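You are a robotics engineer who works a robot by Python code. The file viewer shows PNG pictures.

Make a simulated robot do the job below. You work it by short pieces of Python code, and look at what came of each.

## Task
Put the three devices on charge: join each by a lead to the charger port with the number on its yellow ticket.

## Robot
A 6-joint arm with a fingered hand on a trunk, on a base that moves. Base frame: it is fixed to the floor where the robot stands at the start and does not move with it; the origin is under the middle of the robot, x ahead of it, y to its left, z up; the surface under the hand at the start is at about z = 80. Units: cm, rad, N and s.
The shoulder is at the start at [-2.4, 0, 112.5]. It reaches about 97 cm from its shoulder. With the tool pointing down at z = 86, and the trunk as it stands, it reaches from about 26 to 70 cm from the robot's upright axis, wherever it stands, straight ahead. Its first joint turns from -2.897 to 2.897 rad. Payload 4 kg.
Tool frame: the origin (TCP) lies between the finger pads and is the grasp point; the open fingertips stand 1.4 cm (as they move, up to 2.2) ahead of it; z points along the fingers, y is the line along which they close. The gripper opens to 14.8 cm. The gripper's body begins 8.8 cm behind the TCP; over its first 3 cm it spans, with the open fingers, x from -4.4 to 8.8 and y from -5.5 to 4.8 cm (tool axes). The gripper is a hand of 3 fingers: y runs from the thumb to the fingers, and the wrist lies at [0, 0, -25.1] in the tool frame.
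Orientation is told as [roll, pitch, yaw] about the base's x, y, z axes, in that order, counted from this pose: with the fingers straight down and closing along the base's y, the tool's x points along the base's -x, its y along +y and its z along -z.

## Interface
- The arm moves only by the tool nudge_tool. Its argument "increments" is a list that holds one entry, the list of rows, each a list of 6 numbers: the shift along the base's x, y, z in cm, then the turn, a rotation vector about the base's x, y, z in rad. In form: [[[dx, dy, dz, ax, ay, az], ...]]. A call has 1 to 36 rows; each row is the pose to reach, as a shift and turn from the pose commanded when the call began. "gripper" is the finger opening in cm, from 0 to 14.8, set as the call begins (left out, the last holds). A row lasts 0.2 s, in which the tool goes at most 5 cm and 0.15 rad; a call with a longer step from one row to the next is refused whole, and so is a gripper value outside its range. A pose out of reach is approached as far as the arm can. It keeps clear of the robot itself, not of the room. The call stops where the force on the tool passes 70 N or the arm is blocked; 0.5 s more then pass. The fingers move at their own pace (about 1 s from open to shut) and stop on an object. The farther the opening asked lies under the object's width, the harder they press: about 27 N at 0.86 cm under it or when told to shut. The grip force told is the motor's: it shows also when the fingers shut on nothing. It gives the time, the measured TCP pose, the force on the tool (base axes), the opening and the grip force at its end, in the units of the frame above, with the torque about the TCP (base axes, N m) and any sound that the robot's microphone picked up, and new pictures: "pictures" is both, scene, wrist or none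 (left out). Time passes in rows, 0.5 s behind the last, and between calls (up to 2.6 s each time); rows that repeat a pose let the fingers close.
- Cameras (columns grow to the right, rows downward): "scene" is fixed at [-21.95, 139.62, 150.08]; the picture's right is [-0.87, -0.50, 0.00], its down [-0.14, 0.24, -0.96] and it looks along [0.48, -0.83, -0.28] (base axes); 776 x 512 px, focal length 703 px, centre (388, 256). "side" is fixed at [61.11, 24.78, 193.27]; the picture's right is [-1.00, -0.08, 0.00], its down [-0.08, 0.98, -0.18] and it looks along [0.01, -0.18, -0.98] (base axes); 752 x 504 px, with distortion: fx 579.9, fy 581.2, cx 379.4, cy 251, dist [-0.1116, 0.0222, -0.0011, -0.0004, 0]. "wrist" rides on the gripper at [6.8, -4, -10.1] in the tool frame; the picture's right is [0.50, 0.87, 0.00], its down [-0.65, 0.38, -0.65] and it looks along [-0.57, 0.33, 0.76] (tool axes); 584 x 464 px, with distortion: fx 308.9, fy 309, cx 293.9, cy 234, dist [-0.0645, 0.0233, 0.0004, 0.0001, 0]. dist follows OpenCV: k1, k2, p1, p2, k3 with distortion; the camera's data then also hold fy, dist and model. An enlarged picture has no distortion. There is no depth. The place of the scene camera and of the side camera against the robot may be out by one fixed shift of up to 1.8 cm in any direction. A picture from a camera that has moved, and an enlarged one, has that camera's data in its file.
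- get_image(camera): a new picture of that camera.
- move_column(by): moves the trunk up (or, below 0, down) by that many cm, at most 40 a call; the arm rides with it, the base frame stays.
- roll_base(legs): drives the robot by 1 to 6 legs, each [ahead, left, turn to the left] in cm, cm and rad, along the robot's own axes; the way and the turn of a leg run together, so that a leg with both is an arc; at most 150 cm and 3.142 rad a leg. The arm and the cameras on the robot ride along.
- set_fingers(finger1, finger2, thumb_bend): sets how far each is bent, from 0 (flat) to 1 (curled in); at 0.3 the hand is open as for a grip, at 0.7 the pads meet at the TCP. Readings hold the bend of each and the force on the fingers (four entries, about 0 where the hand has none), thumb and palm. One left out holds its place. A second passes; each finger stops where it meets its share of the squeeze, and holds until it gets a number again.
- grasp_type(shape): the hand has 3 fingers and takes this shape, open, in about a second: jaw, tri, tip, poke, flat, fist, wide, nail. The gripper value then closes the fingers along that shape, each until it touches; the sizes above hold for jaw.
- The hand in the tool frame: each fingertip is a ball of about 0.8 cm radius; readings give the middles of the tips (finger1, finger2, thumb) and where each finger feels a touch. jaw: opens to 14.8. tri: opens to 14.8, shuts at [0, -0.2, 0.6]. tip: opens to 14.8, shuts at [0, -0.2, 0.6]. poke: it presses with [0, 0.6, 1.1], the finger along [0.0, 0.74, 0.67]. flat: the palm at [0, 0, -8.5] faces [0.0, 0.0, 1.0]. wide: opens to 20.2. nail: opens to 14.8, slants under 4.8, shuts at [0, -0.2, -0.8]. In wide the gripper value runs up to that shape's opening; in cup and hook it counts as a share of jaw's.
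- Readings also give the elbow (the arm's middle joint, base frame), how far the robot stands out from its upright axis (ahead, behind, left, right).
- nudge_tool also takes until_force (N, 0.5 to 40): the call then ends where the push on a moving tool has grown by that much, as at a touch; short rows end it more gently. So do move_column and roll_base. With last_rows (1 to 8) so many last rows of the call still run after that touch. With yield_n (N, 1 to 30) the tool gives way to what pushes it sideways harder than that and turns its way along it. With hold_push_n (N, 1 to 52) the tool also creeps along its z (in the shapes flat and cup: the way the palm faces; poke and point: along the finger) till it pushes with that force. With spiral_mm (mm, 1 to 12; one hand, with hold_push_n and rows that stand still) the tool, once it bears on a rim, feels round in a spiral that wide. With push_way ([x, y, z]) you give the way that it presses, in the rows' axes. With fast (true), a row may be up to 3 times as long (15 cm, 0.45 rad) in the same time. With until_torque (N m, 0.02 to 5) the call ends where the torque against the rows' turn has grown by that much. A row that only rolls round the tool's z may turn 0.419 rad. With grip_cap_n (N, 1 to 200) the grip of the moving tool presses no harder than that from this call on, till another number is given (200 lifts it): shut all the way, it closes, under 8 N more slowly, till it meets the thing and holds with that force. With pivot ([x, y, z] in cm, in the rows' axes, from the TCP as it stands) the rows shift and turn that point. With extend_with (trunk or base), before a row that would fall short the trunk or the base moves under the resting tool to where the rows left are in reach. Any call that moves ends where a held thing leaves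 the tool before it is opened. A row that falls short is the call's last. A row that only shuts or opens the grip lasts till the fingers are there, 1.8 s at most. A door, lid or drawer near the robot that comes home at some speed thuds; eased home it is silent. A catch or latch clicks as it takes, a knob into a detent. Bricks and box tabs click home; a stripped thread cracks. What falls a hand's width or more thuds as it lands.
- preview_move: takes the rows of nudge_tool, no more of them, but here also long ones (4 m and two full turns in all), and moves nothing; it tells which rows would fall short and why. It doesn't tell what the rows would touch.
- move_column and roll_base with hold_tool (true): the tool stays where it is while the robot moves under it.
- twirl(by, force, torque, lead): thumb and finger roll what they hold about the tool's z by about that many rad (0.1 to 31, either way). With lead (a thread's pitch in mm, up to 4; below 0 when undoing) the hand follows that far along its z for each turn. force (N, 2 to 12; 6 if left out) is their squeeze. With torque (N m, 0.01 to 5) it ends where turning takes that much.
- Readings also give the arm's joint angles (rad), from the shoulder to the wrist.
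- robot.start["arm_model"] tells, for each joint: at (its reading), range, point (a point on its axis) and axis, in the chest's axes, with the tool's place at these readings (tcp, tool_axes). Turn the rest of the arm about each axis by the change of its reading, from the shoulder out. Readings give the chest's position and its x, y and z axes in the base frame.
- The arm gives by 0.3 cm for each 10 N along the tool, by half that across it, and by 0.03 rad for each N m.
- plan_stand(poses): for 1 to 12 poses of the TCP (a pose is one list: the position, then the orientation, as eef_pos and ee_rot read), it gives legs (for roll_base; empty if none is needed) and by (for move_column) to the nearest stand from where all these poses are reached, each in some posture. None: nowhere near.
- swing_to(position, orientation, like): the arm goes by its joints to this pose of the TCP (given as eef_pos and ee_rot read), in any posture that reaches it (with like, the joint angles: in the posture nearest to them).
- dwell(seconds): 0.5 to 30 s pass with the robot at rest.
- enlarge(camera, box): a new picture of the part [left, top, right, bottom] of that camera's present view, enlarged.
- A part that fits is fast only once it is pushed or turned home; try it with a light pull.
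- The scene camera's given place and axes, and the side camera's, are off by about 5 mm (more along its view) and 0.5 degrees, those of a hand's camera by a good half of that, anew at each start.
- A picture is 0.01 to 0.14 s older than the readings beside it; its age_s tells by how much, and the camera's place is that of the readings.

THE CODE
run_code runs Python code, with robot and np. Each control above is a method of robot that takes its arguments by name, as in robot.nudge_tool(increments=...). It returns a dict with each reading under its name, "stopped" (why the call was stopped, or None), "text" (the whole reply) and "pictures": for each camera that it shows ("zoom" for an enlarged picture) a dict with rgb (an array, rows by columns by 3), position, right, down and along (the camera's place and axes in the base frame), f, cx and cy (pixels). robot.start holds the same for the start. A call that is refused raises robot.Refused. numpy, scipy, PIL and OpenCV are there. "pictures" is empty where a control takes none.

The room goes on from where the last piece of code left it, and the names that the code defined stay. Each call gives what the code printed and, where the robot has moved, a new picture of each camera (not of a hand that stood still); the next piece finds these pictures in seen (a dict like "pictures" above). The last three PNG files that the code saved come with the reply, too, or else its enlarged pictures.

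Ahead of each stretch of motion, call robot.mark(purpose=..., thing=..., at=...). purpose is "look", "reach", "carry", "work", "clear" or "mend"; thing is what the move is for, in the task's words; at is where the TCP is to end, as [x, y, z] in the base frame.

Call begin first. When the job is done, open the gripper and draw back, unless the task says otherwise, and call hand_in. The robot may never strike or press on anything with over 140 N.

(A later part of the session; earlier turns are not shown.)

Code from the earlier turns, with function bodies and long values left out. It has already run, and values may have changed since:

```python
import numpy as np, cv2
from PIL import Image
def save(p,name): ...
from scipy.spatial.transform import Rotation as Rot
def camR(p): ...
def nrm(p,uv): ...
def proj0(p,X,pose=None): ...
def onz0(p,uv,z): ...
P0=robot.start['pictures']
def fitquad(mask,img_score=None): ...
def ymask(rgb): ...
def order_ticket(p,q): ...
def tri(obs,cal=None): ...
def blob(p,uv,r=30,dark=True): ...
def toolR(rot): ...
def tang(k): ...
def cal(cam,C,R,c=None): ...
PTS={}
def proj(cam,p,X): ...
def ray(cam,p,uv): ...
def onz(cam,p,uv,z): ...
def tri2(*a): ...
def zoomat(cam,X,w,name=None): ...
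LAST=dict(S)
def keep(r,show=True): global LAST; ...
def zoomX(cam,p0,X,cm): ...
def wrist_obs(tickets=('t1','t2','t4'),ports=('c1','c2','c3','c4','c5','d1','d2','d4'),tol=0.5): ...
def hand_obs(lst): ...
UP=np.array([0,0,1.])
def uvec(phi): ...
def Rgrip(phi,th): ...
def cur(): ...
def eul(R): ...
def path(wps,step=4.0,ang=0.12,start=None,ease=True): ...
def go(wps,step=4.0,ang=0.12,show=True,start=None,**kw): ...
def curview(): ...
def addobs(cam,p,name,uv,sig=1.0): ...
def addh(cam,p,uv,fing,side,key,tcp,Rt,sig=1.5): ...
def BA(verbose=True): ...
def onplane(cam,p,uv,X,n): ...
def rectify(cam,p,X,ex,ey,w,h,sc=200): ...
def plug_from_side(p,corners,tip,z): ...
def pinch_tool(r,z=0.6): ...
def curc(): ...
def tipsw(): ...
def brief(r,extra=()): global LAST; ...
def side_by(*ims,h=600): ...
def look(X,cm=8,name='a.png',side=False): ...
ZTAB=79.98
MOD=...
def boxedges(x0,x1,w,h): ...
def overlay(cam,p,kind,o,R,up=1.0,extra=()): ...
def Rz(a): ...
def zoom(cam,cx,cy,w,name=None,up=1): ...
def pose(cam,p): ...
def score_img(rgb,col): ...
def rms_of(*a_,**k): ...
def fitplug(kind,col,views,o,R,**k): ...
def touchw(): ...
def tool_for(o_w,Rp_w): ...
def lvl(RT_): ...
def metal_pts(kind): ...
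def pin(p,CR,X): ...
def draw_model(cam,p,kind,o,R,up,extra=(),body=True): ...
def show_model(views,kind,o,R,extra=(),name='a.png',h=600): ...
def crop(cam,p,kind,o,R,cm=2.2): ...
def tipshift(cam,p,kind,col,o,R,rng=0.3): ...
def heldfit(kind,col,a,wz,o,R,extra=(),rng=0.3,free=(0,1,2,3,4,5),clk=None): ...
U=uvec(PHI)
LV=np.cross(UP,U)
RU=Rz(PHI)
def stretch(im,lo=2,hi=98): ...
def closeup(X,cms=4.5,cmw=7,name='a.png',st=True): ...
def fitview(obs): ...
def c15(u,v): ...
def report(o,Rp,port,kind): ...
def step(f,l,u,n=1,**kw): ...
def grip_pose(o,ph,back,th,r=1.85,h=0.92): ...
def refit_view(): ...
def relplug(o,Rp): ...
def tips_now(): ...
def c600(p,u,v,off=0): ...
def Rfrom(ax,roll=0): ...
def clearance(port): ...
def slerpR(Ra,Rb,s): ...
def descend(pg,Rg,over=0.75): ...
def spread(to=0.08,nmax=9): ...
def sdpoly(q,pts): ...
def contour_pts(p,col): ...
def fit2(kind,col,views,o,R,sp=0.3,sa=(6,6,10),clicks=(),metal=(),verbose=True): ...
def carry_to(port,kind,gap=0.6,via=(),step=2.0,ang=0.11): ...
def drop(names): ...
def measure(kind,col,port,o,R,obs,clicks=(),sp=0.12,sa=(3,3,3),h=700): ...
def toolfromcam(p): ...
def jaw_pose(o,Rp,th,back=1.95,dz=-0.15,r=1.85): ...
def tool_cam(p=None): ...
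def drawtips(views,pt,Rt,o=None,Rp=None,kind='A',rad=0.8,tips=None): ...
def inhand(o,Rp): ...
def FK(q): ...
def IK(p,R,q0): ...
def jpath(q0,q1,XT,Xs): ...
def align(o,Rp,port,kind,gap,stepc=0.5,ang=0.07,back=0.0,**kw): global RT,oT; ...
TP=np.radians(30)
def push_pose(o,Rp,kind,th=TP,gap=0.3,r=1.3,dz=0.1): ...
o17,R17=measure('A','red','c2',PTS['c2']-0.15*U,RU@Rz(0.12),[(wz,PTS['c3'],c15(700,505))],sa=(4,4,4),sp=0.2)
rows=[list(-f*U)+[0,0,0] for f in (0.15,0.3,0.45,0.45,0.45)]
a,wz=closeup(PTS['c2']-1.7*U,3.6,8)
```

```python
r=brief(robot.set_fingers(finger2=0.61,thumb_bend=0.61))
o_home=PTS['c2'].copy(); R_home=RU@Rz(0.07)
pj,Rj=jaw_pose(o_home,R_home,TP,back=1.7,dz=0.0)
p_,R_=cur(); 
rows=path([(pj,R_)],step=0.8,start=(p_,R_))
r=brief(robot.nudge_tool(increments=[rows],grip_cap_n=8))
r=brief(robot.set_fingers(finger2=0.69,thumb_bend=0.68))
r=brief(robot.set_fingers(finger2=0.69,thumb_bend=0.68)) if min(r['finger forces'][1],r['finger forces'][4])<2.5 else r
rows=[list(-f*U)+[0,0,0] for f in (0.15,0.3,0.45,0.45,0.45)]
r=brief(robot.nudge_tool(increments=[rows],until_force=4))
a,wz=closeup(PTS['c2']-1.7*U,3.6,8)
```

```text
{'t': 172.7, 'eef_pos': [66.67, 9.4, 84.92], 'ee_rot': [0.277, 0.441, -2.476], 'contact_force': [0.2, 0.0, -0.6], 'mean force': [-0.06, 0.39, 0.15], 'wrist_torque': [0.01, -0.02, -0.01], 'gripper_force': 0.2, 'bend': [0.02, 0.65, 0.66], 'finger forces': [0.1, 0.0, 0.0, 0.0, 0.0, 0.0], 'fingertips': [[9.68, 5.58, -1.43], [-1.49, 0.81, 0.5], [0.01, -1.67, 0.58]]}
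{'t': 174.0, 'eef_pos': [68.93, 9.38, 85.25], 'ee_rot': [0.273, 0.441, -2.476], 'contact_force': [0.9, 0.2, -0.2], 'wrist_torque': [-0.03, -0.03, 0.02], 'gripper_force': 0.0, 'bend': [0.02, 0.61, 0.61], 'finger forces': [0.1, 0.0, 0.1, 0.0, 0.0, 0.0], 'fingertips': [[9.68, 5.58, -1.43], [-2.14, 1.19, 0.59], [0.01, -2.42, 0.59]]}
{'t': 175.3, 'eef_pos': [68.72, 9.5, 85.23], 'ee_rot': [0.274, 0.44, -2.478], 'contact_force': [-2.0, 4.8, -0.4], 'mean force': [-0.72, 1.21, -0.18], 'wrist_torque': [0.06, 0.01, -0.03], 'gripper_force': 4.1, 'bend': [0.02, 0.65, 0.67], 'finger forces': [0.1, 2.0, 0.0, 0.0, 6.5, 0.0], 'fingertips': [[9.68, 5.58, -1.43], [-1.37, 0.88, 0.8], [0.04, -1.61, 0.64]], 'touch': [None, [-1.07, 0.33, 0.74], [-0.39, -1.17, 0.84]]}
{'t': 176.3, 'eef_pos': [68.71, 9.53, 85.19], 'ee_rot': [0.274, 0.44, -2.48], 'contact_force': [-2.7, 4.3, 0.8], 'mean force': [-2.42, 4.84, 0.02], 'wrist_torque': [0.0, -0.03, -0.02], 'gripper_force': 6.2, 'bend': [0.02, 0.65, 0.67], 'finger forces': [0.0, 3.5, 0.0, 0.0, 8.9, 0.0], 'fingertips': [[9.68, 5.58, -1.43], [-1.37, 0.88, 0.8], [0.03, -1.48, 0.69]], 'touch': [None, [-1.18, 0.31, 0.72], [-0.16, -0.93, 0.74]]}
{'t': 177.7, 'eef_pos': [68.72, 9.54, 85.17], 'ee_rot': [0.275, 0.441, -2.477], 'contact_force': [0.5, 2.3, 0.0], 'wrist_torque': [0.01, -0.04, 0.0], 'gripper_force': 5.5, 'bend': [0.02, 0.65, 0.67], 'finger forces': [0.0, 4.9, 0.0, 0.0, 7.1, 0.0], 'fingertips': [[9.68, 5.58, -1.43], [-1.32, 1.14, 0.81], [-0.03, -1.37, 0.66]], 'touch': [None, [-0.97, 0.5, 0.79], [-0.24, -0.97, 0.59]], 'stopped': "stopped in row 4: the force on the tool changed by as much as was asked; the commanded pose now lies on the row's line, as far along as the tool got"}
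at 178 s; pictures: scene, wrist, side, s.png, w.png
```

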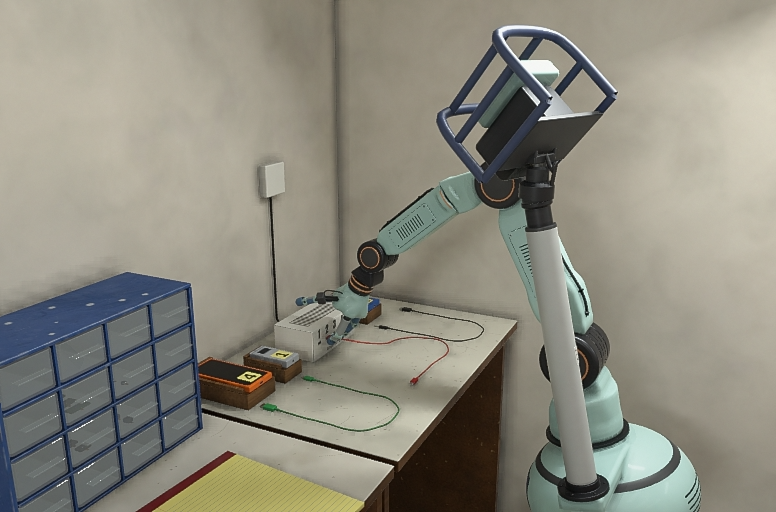

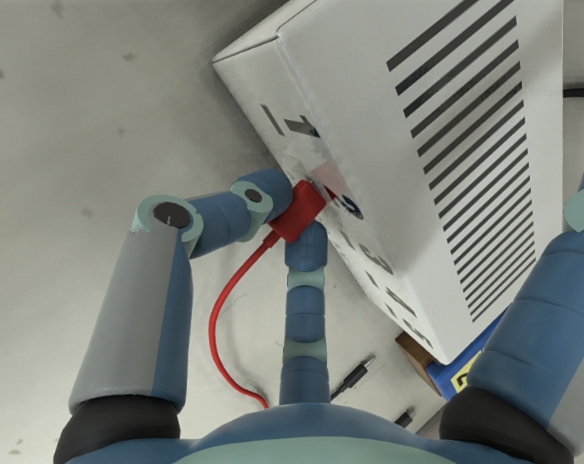

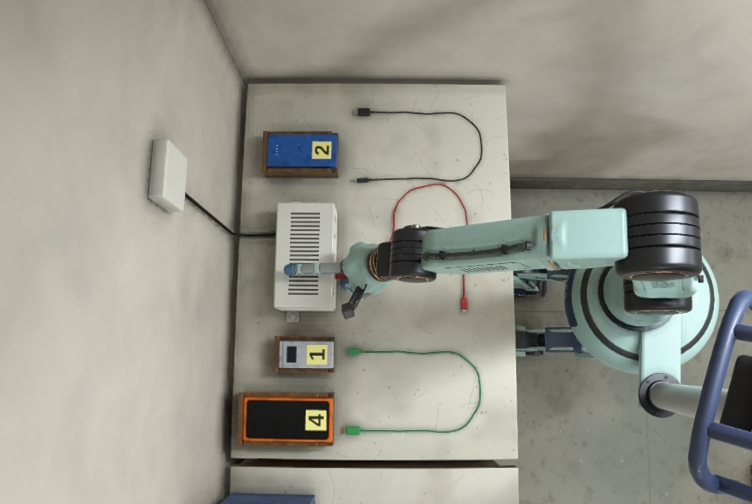

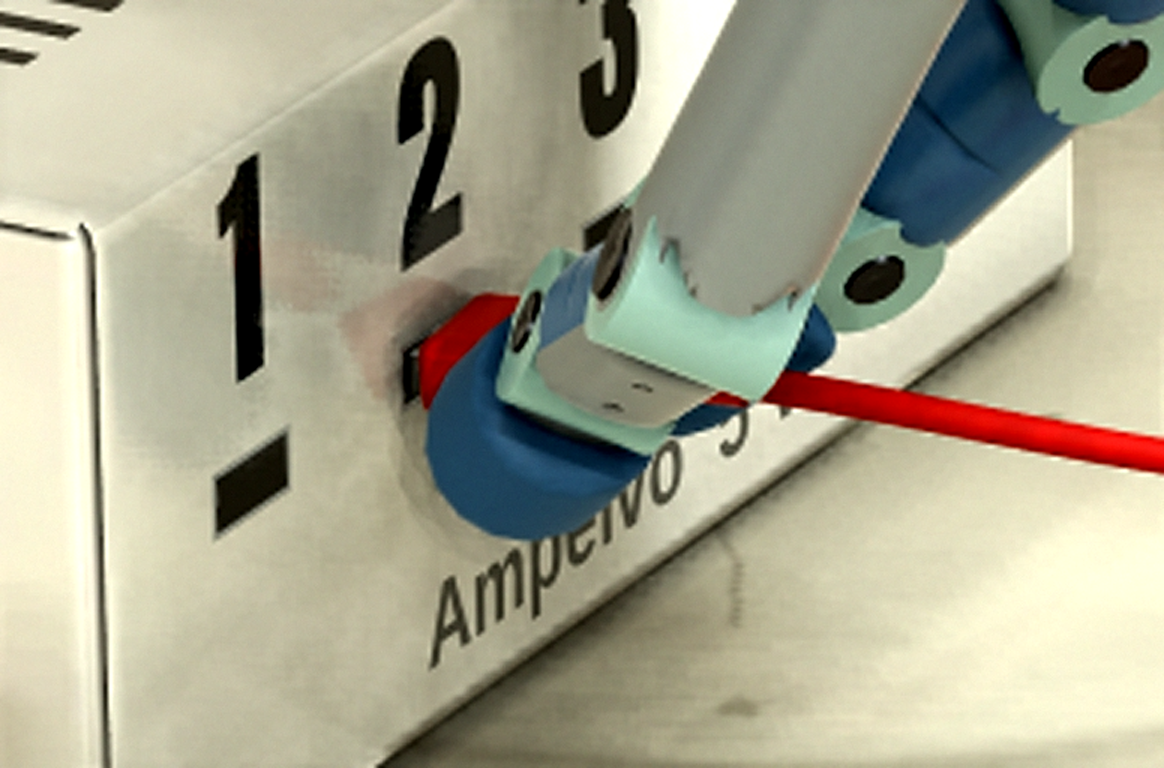

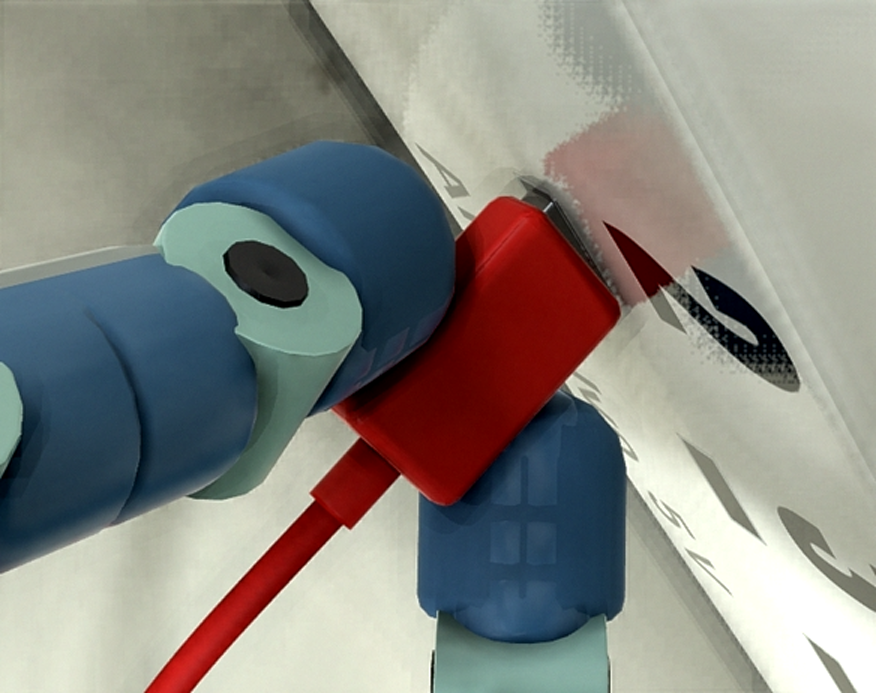

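```python
rows=[list(f*U+l*LV)+[0,0,0] for f,l in ((0.1,0.2),(0.25,0.38),(0.35,0.42),(0.35,0.42))]
r=brief(robot.nudge_tool(increments=[rows],until_force=7))
a,wz=closeup(PTS['c2']-1.7*U,3.6,8); Image.open('w.png').save('w0.png')
o18,R18=measure('A','red','c2',PTS['c2']-0.05*U,RU,[],sa=(4,4,4),sp=0.2) if False else (None,None)
```

```text
{'t': 178.6, 'eef_pos': [68.64, 9.7, 85.01], 'ee_rot': [0.275, 0.439, -2.478], 'contact_force': [-4.9, -0.5, -0.2], 'wrist_torque': [-0.02, 0.05, -0.01], 'gripper_force': 5.1, 'bend': [0.02, 0.64, 0.67], 'finger forces': [0.0, 5.4, 0.0, 0.0, 5.5, 0.0], 'fingertips': [[9.68, 5.58, -1.43], [-1.36, 0.98, 0.71], [-0.02, -1.28, 0.58]], 'touch': [None, [-1.14, 0.5, 0.76], [-0.34, -0.83, 0.66]]}
at 179 s; pictures: scene, wrist, side, s.png, w.png, w0.png
```

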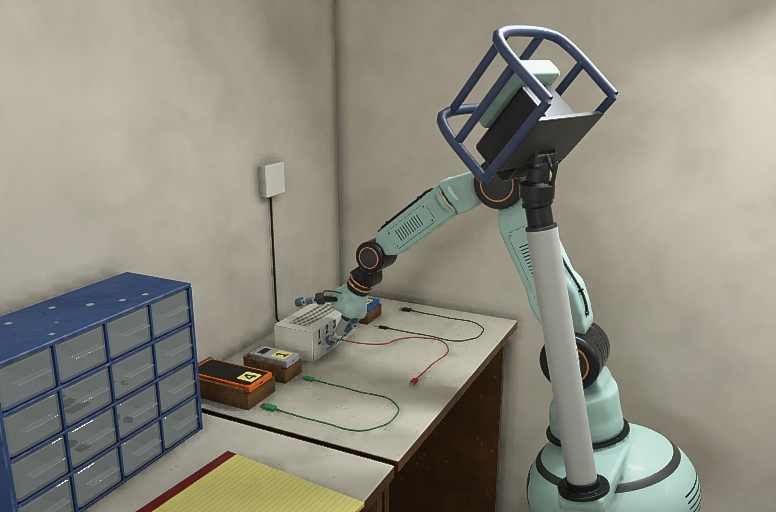

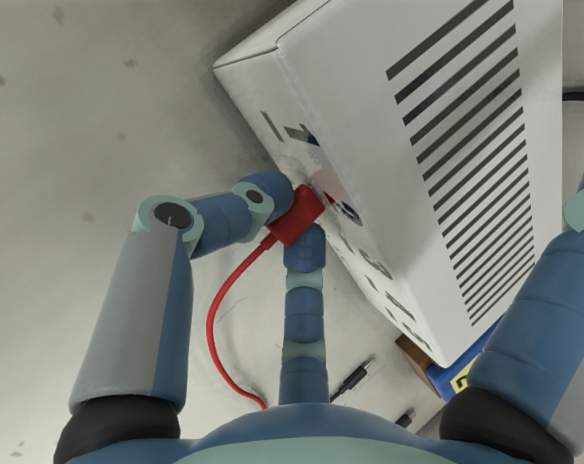

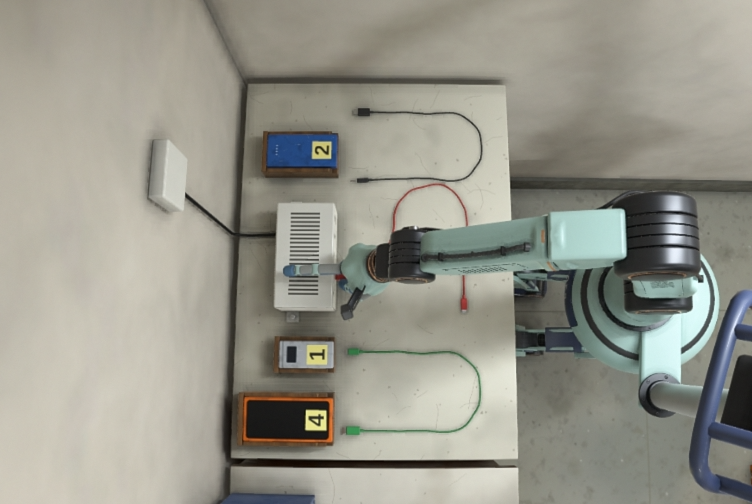

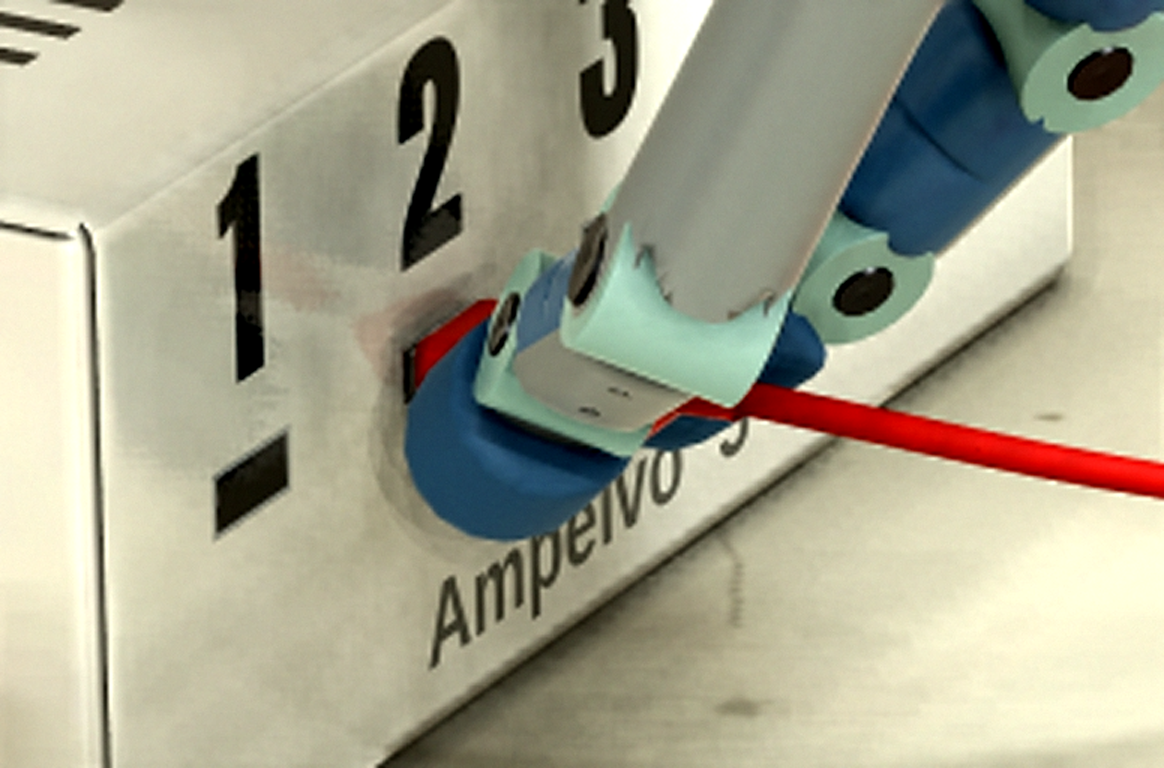

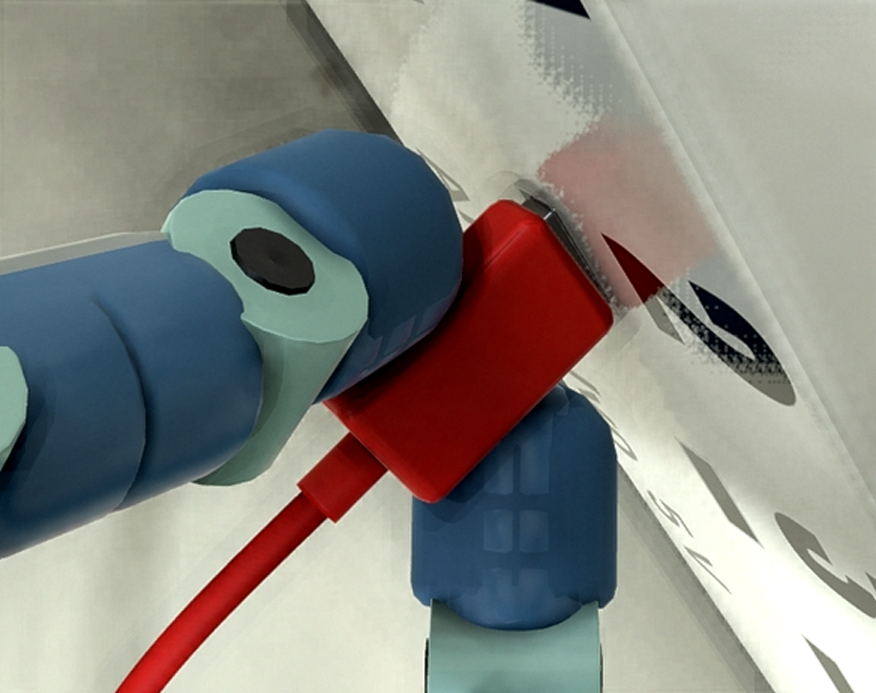

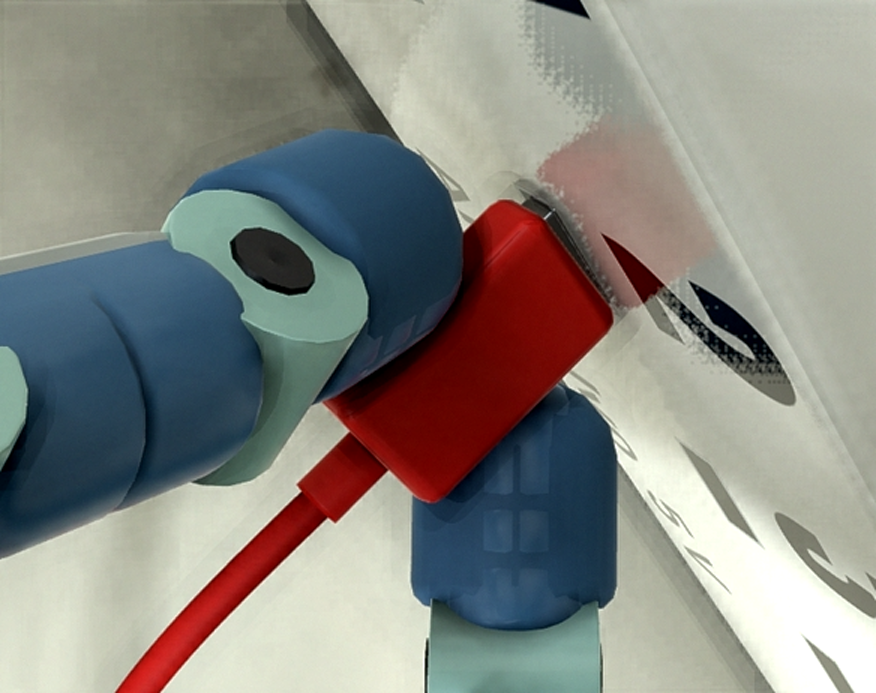

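```python
rows=[list(-f*U+0.12*f*LV)+[0,0,0] for f in (0.25,0.45,0.6,0.7,0.7,0.7)]
r=brief(robot.nudge_tool(increments=[rows],until_force=8.5))
a,wz=closeup(PTS['c2']-1.7*U,3.6,8)
```

```text
{'t': 180.0, 'eef_pos': [68.36, 9.99, 85.17], 'ee_rot': [0.279, 0.444, -2.476], 'contact_force': [5.5, 0.7, 0.4], 'mean force': [5.61, 0.47, -0.08], 'wrist_torque': [-0.02, -0.03, 0.06], 'gripper_force': 6.1, 'bend': [0.02, 0.63, 0.67], 'finger forces': [0.0, 6.4, 0.1, 0.0, 6.3, 0.0], 'fingertips': [[9.68, 5.58, -1.43], [-1.37, 1.32, 0.74], [0.02, -1.02, 0.5]], 'touch': [None, [-1.11, 0.85, 0.83], [-0.29, -0.52, 0.48]]}
at 180 s; pictures: scene, wrist, side, s.png, w.png
```

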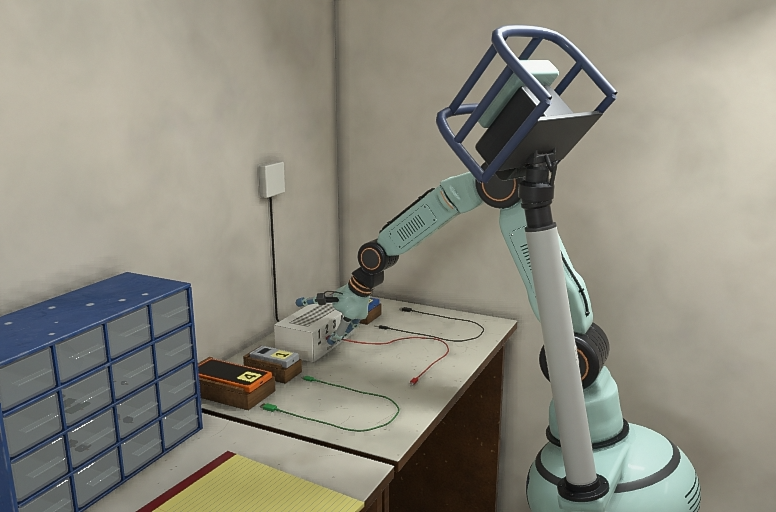

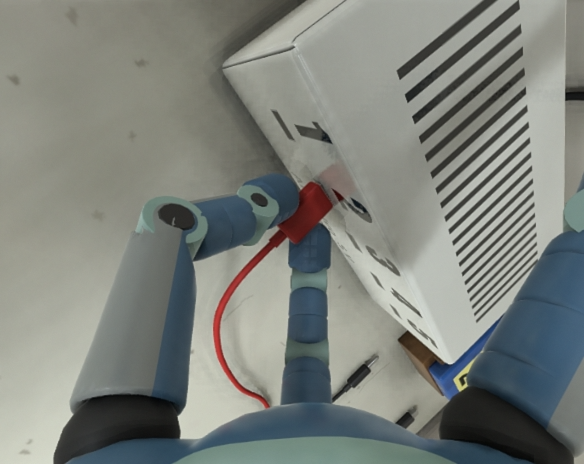

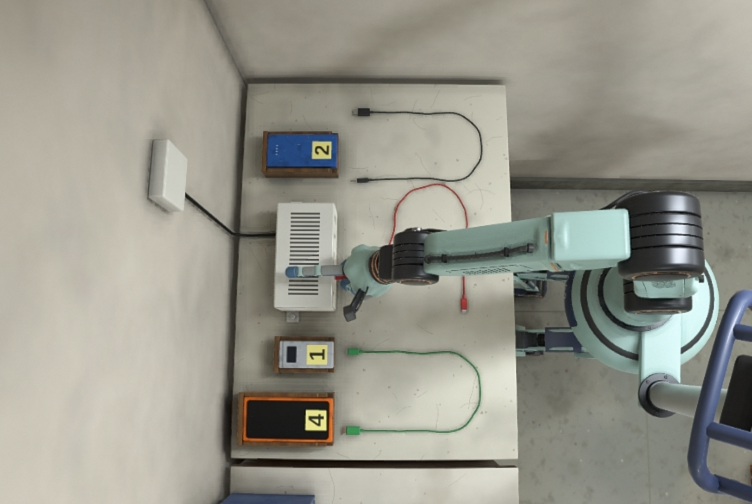

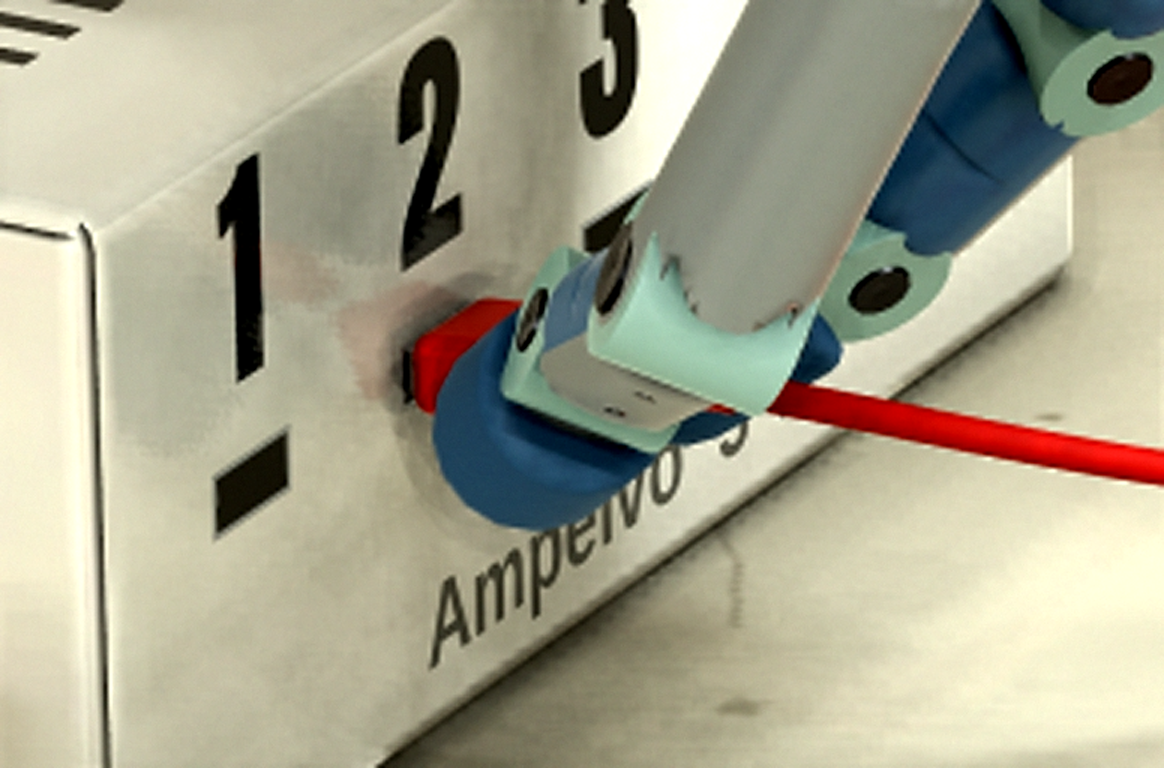

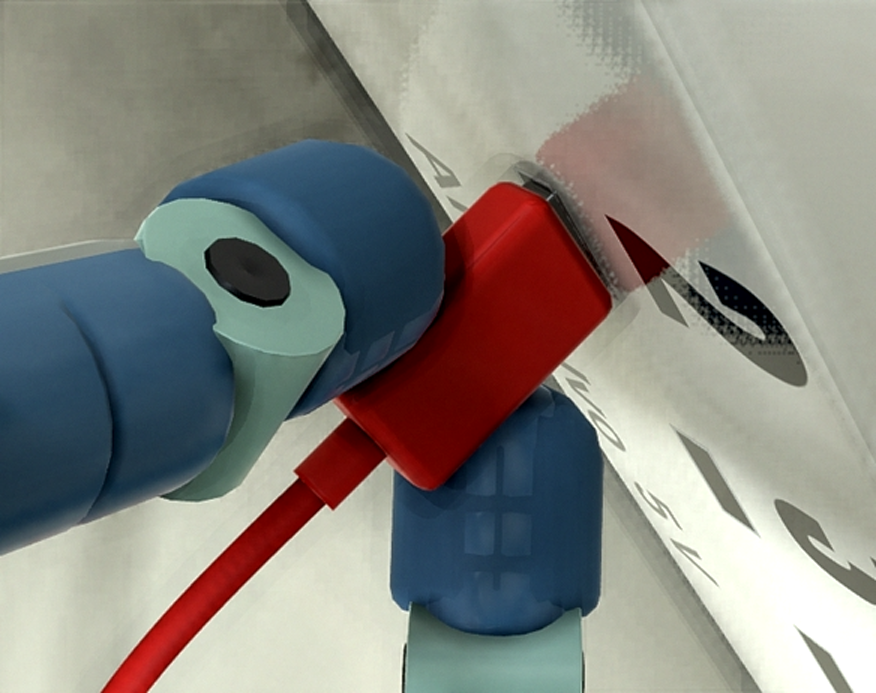

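```python
o18,R18=measure('A','red','c2',PTS['c2']-0.05*U,RU@Rz(0.12),[(wz,PTS['c3'],c15(716,480))],sa=(4,4,4),sp=0.2)
robot.mark(purpose='clear',thing='red lead: let go of the big plug in port 2',at=list(PTS['c2']-2.0*U+[0,0,1]))
rows=[list(f*U+l*LV+u*UP)+[0,0,0] for f,l,u in ((0.25,0.1,-0.03),(0.45,0.18,-0.06),(0.5,0.2,-0.06))]
r=brief(robot.nudge_tool(increments=[rows],grip_cap_n=200))
r=brief(robot.set_fingers(finger2=0.56,thumb_bend=0.56))
a,wz=closeup(PTS['c2']-1.7*U,3.6,8)
```

```text
view e [ 0.056 -0.012  0.032 -0.    -0.     0.   ] res [ 0.001 -0.   ]
plug o [69.875  9.7   84.215] rpy [ 2.6 -0.6  9.5] sd [0.02 0.04 0.06] [2.2 2.9 1.8] n,rms [(23, 0.008), (54, 0.01)] clk []
tip rel. port (ahead,left,up) [0.809 0.093 0.052] angles rel [ 2.6 -0.6  5.2]
{'t': 180.8, 'eef_pos': [68.4, 10.09, 85.04], 'ee_rot': [0.277, 0.439, -2.477], 'contact_force': [-2.6, 0.2, -0.5], 'wrist_torque': [-0.09, 0.01, 0.0], 'gripper_force': 6.5, 'bend': [0.02, 0.63, 0.68], 'finger forces': [0.0, 6.8, 0.0, 0.1, 6.1, 0.0], 'fingertips': [[9.68, 5.58, -1.43], [-1.48, 1.3, 0.94], [-0.01, -0.98, 0.5]], 'touch': [None, [-1.15, 0.72, 0.83], [-0.32, -0.51, 0.48]]}
{'t': 181.8, 'eef_pos': [68.59, 10.11, 85.12], 'ee_rot': [0.276, 0.443, -2.476], 'contact_force': [-0.2, -0.7, -0.7], 'mean force': [-0.58, -0.27, 0.14], 'wrist_torque': [0.08, 0.0, 0.02], 'gripper_force': 0.0, 'bend': [0.02, 0.56, 0.55], 'finger forces': [0.0, 0.1, 0.0, 0.0, 0.0, 0.0], 'fingertips': [[9.68, 5.58, -1.43], [-2.9, 1.74, 0.77], [0.02, -3.46, 0.44]]}
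at 182 s; pictures: scene, wrist, side, a.png, s.png, w.png
```

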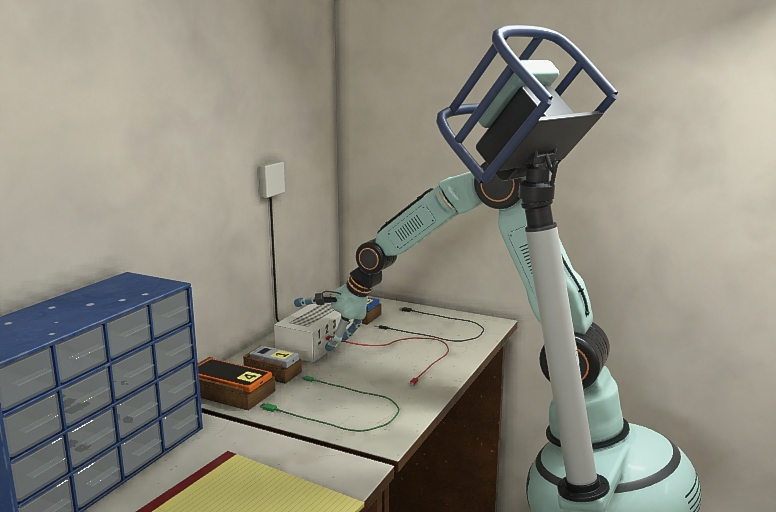

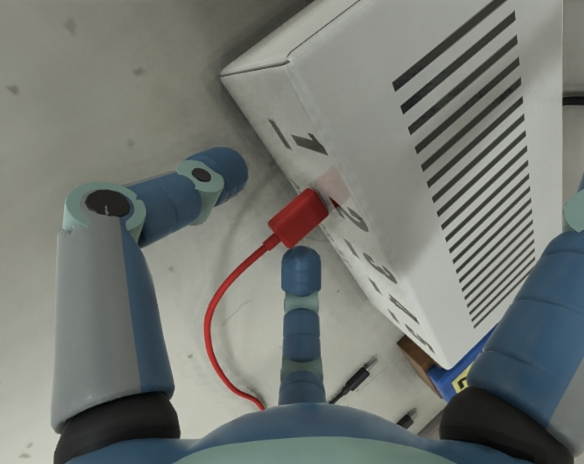

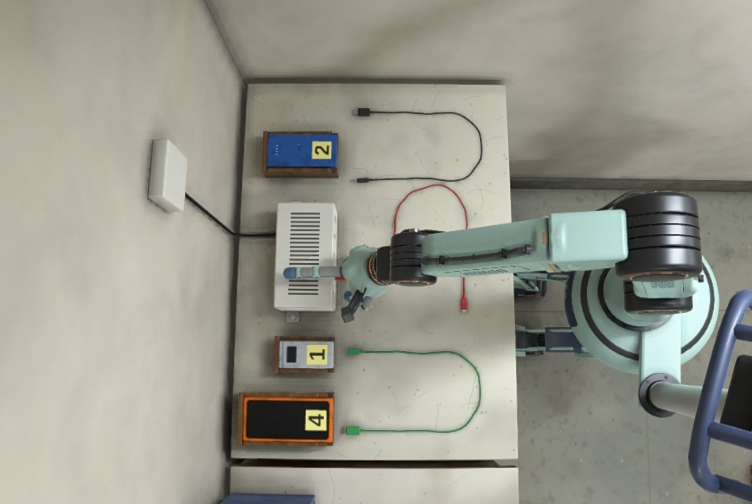

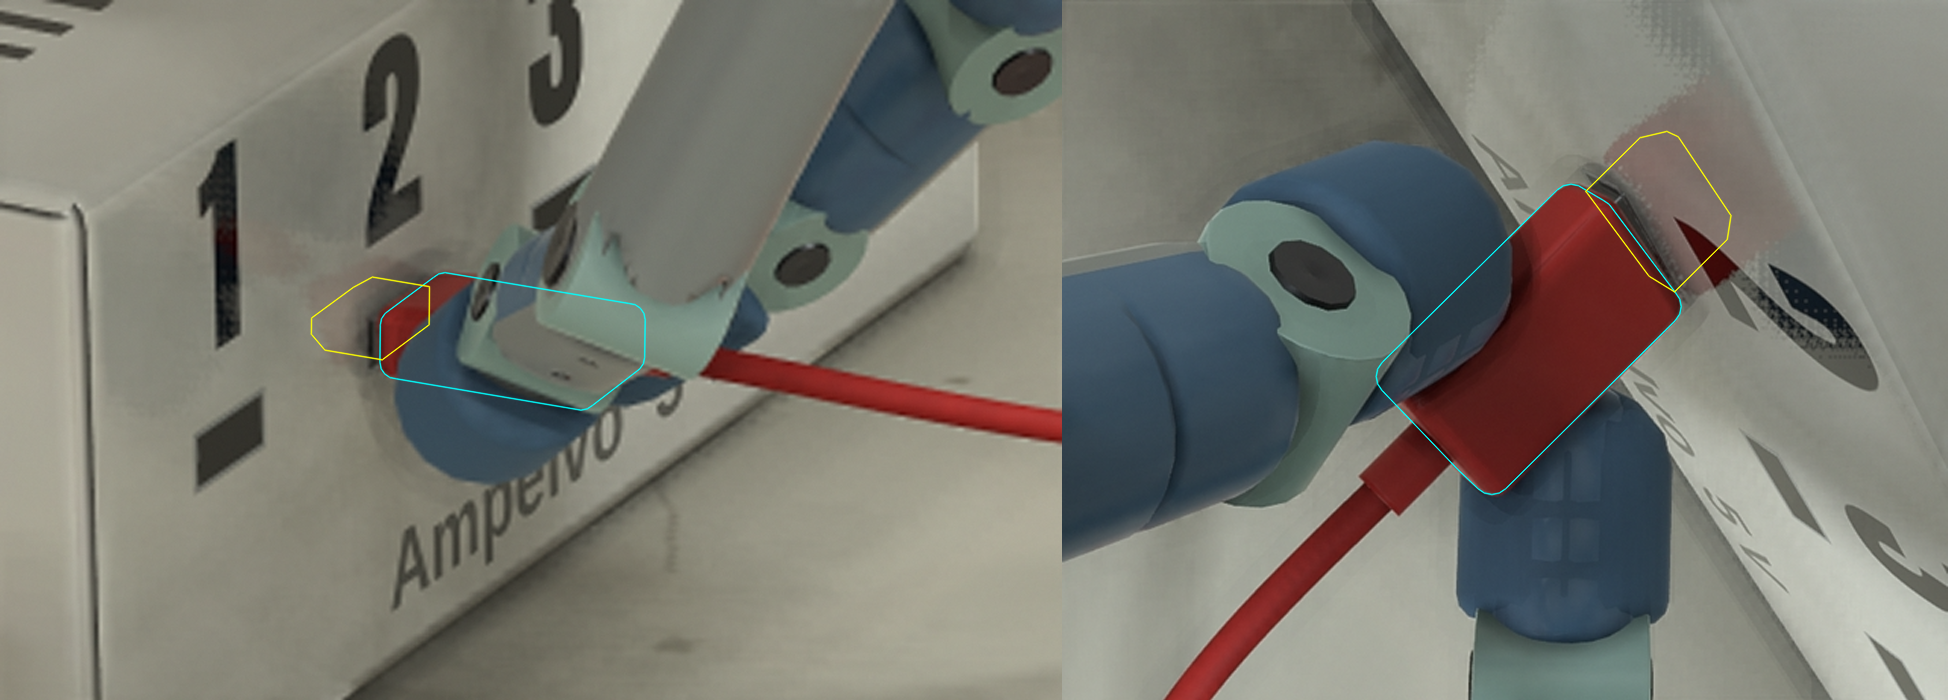

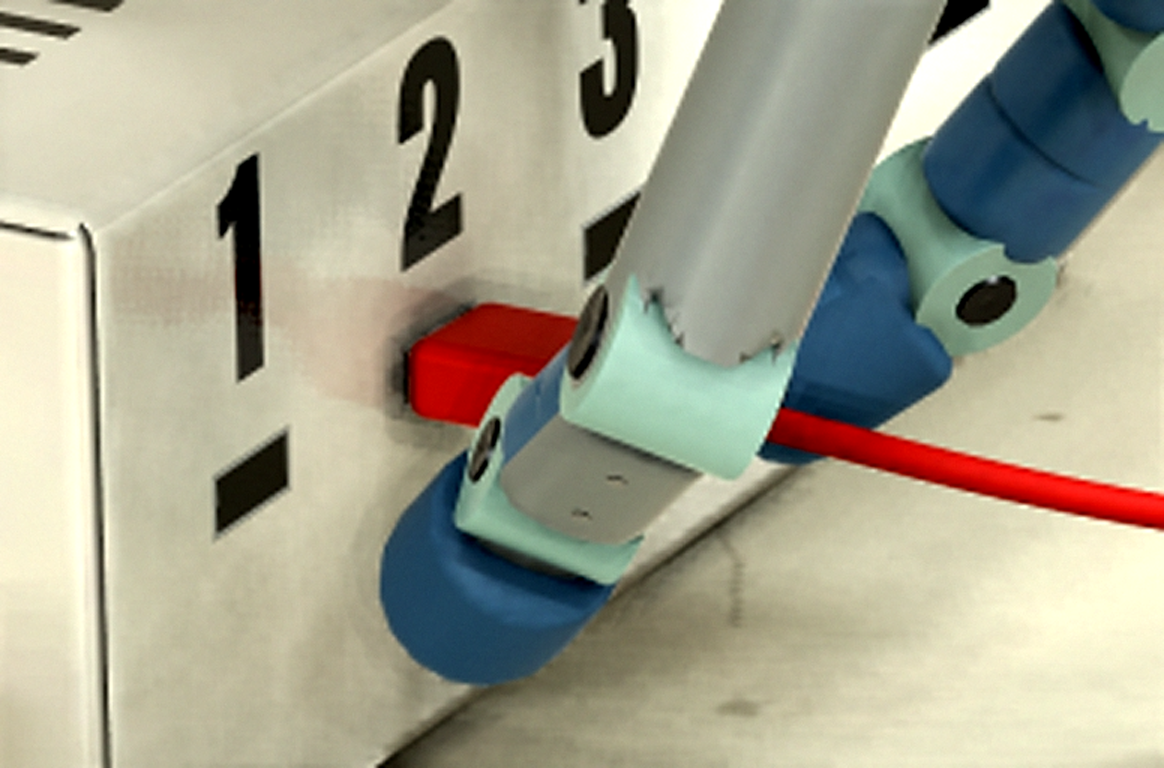

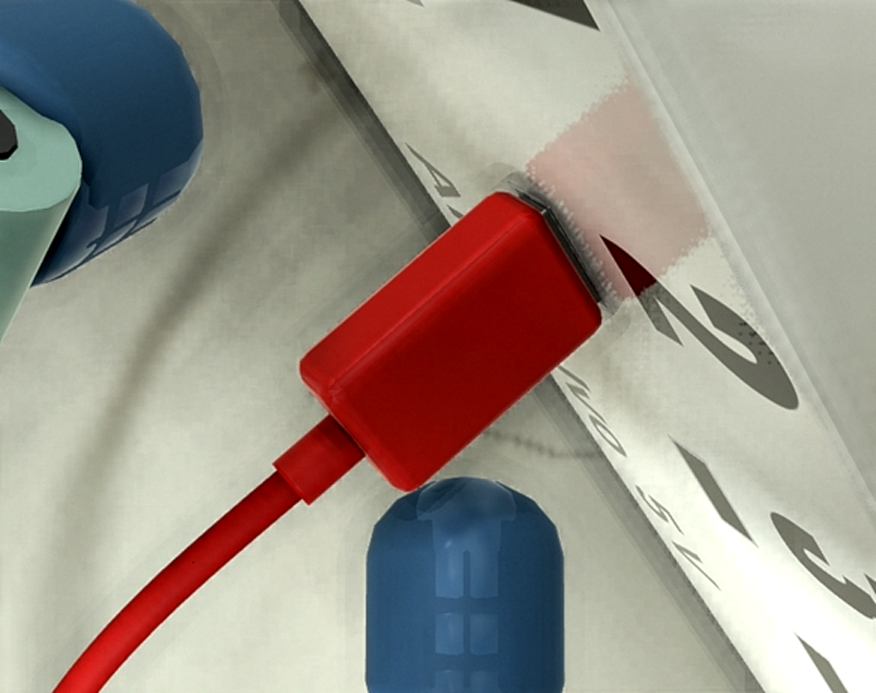

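```python
print(MOD)
ogA=np.array([65.46,38.73,ZTAB+0.4]); RgA=Rz(np.radians(4))
sa_=zoomX('side',P0['side'],ogA-1.3*U,8); sc_=zoomX('scene',P0['scene'],ogA-1.3*U,8)
ogA,RgA=fit2('A','green',[('side',sa_),('scene',sc_)],ogA,RgA,sp=0.3,sa=(0.3,0.3,5))
show_model([('side',sa_),('scene',sc_)],'A',ogA,RgA)
TJ=np.radians(22)
phg=Rot.from_matrix(RgA).as_euler('xyz')[2]
def jaw_table(o,ph,back,th=TJ,r=1.7,h=0.95):
    R=Rgrip(ph,th); t=o-back*uvec(ph); t[2]=ZTAB+h
    return t-R@pinch_tool(r,0.6),R
pg,Rg=jaw_table(ogA,phg,1.85); print(pg,IK(pg,Rg,LAST['joint angles']))
```

```text
{'A': {'L': 2.6, 'w': 0.8, 'h': 0.4, 'l': 0.9, 'mw': 0.6, 'mh': 0.225, 'rad': 0.18, 'ch': 0.2, 'cy': 0.07, 'cz': 0.13}, 'C': {'L': 2.2, 'w': 0.62, 'h': 0.33, 'l': 0.66, 'mw': 0.42, 'mh': 0.13, 'rad': 0.17, 'ch': 0.18, 'cy': 0.08, 'cz': 0.07}, 'J': {'L': 2.4, 'w': 0.43, 'h': 0.43, 'l': 1.4, 'mw': 0.175, 'mh': 0.175, 'rad': 0.18, 'ch': 0.2, 'cy': 0.11, 'cz': 0.11}}
plug o [65.454 38.725 80.402] rpy [-0.1  0.1  3.9] sd [0.01 0.   0.  ] [0.3 0.2 0.3] n,rms [(228, 0.007), (186, 0.008)] clk []
[64.171 38.636 81.805] [-0.663  0.38   0.     1.623 -0.545  0.694  1.981]
at 182 s; pictures: a.png
```

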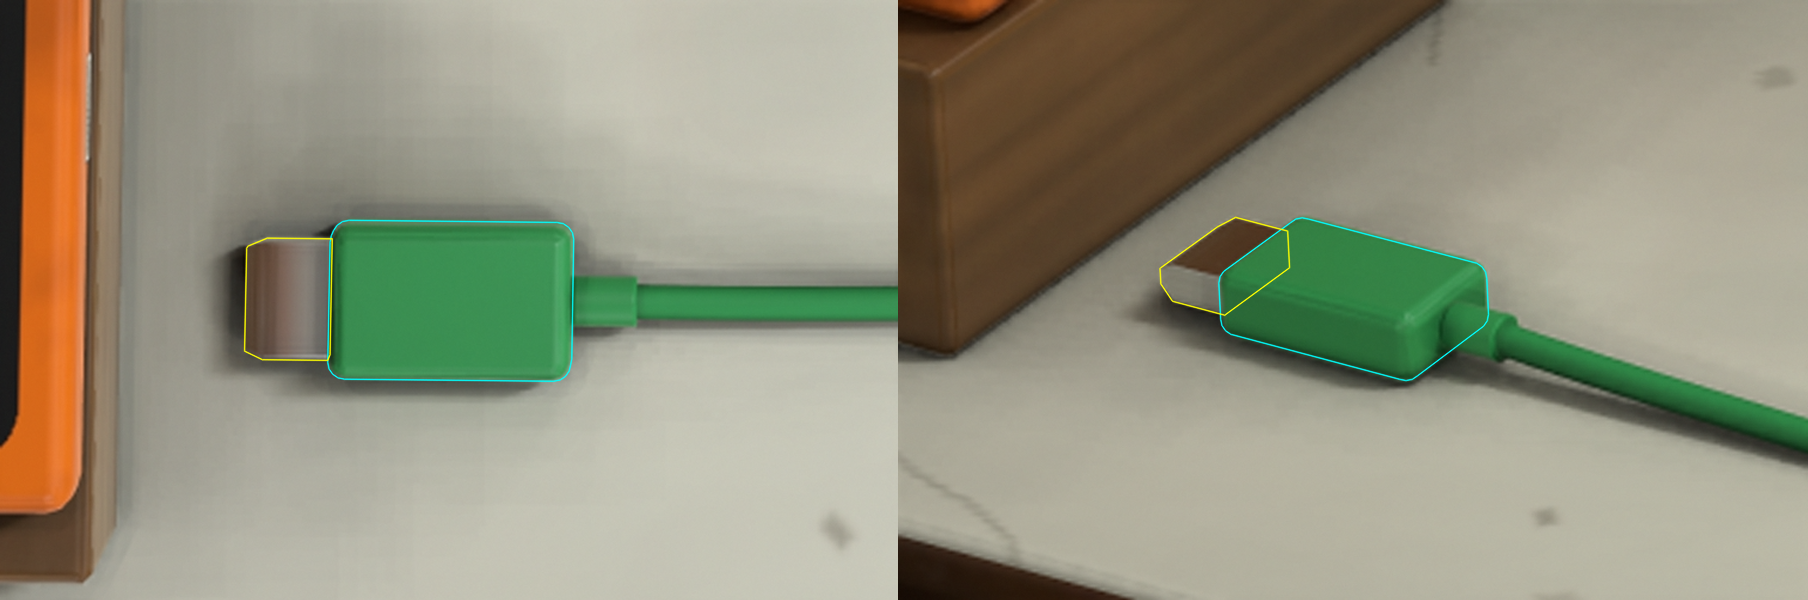

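```python
robot.mark(purpose='reach',thing='green lead: big plug',at=list(pg))
p_,R_=cur()
wps=[(p_-R_[:,2]*2.5+[0,0,0.6],R_),(np.array([63.5,15,89.5]),slerpR(R_,Rg,0.3)),(np.array([62.5,31,88.5]),Rg),(pg+[-0.6,-0.4,3.8],Rg),(pg+[0,0,1.7],Rg)]
rows=path(wps,step=3.6,ang=0.12,start=(p_,R_)); print(len(rows))
pv=robot.preview_move(increments=[rows])['text']; print(pv)
if 'every row' in pv:
    r=brief(robot.nudge_tool(increments=[rows],grip_cap_n=200),('joint angles',))
    r=brief(robot.set_fingers(finger2=0.625,thumb_bend=0.625))
    a,wz=closeup(ogA-1.3*U,3.6,9)
```

```text
13
every row is in reach
fingertips at the last pose, as now bent (base frame): [[74.1, 39.4, 89.0], [63.1, 35.7, 82.2], [62.6, 41.5, 82.4]]
{'t': 185.0, 'eef_pos': [64.29, 38.58, 83.53], 'ee_rot': [0.199, 0.331, -2.523], 'contact_force': [-0.3, 0.2, 0.5], 'wrist_torque': [-0.01, -0.03, -0.01], 'gripper_force': 0.0, 'bend': [0.02, 0.56, 0.56], 'finger forces': [0.0, 0.0, 0.1, 0.0, 0.0, 0.0], 'fingertips': [[9.68, 5.58, -1.43], [-2.93, 1.66, 0.62], [0.03, -3.38, 0.58]], 'joint angles': [-0.667, 0.36, 0.0, 1.6, -0.524, 0.733, 1.958]}
{'t': 185.9, 'eef_pos': [64.28, 38.58, 83.53], 'ee_rot': [0.199, 0.331, -2.523], 'contact_force': [1.2, 0.0, 0.6], 'mean force': [-0.17, -0.27, 0.13], 'wrist_torque': [-0.03, 0.0, -0.04], 'gripper_force': 0.0, 'bend': [0.02, 0.62, 0.62], 'finger forces': [0.0, 0.1, 0.0, 0.0, 0.1, 0.1], 'fingertips': [[9.68, 5.58, -1.43], [-2.03, 1.19, 0.45], [0.0, -2.27, 0.53]]}
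at 186 s; pictures: scene, wrist, side, s.png, w.png
```

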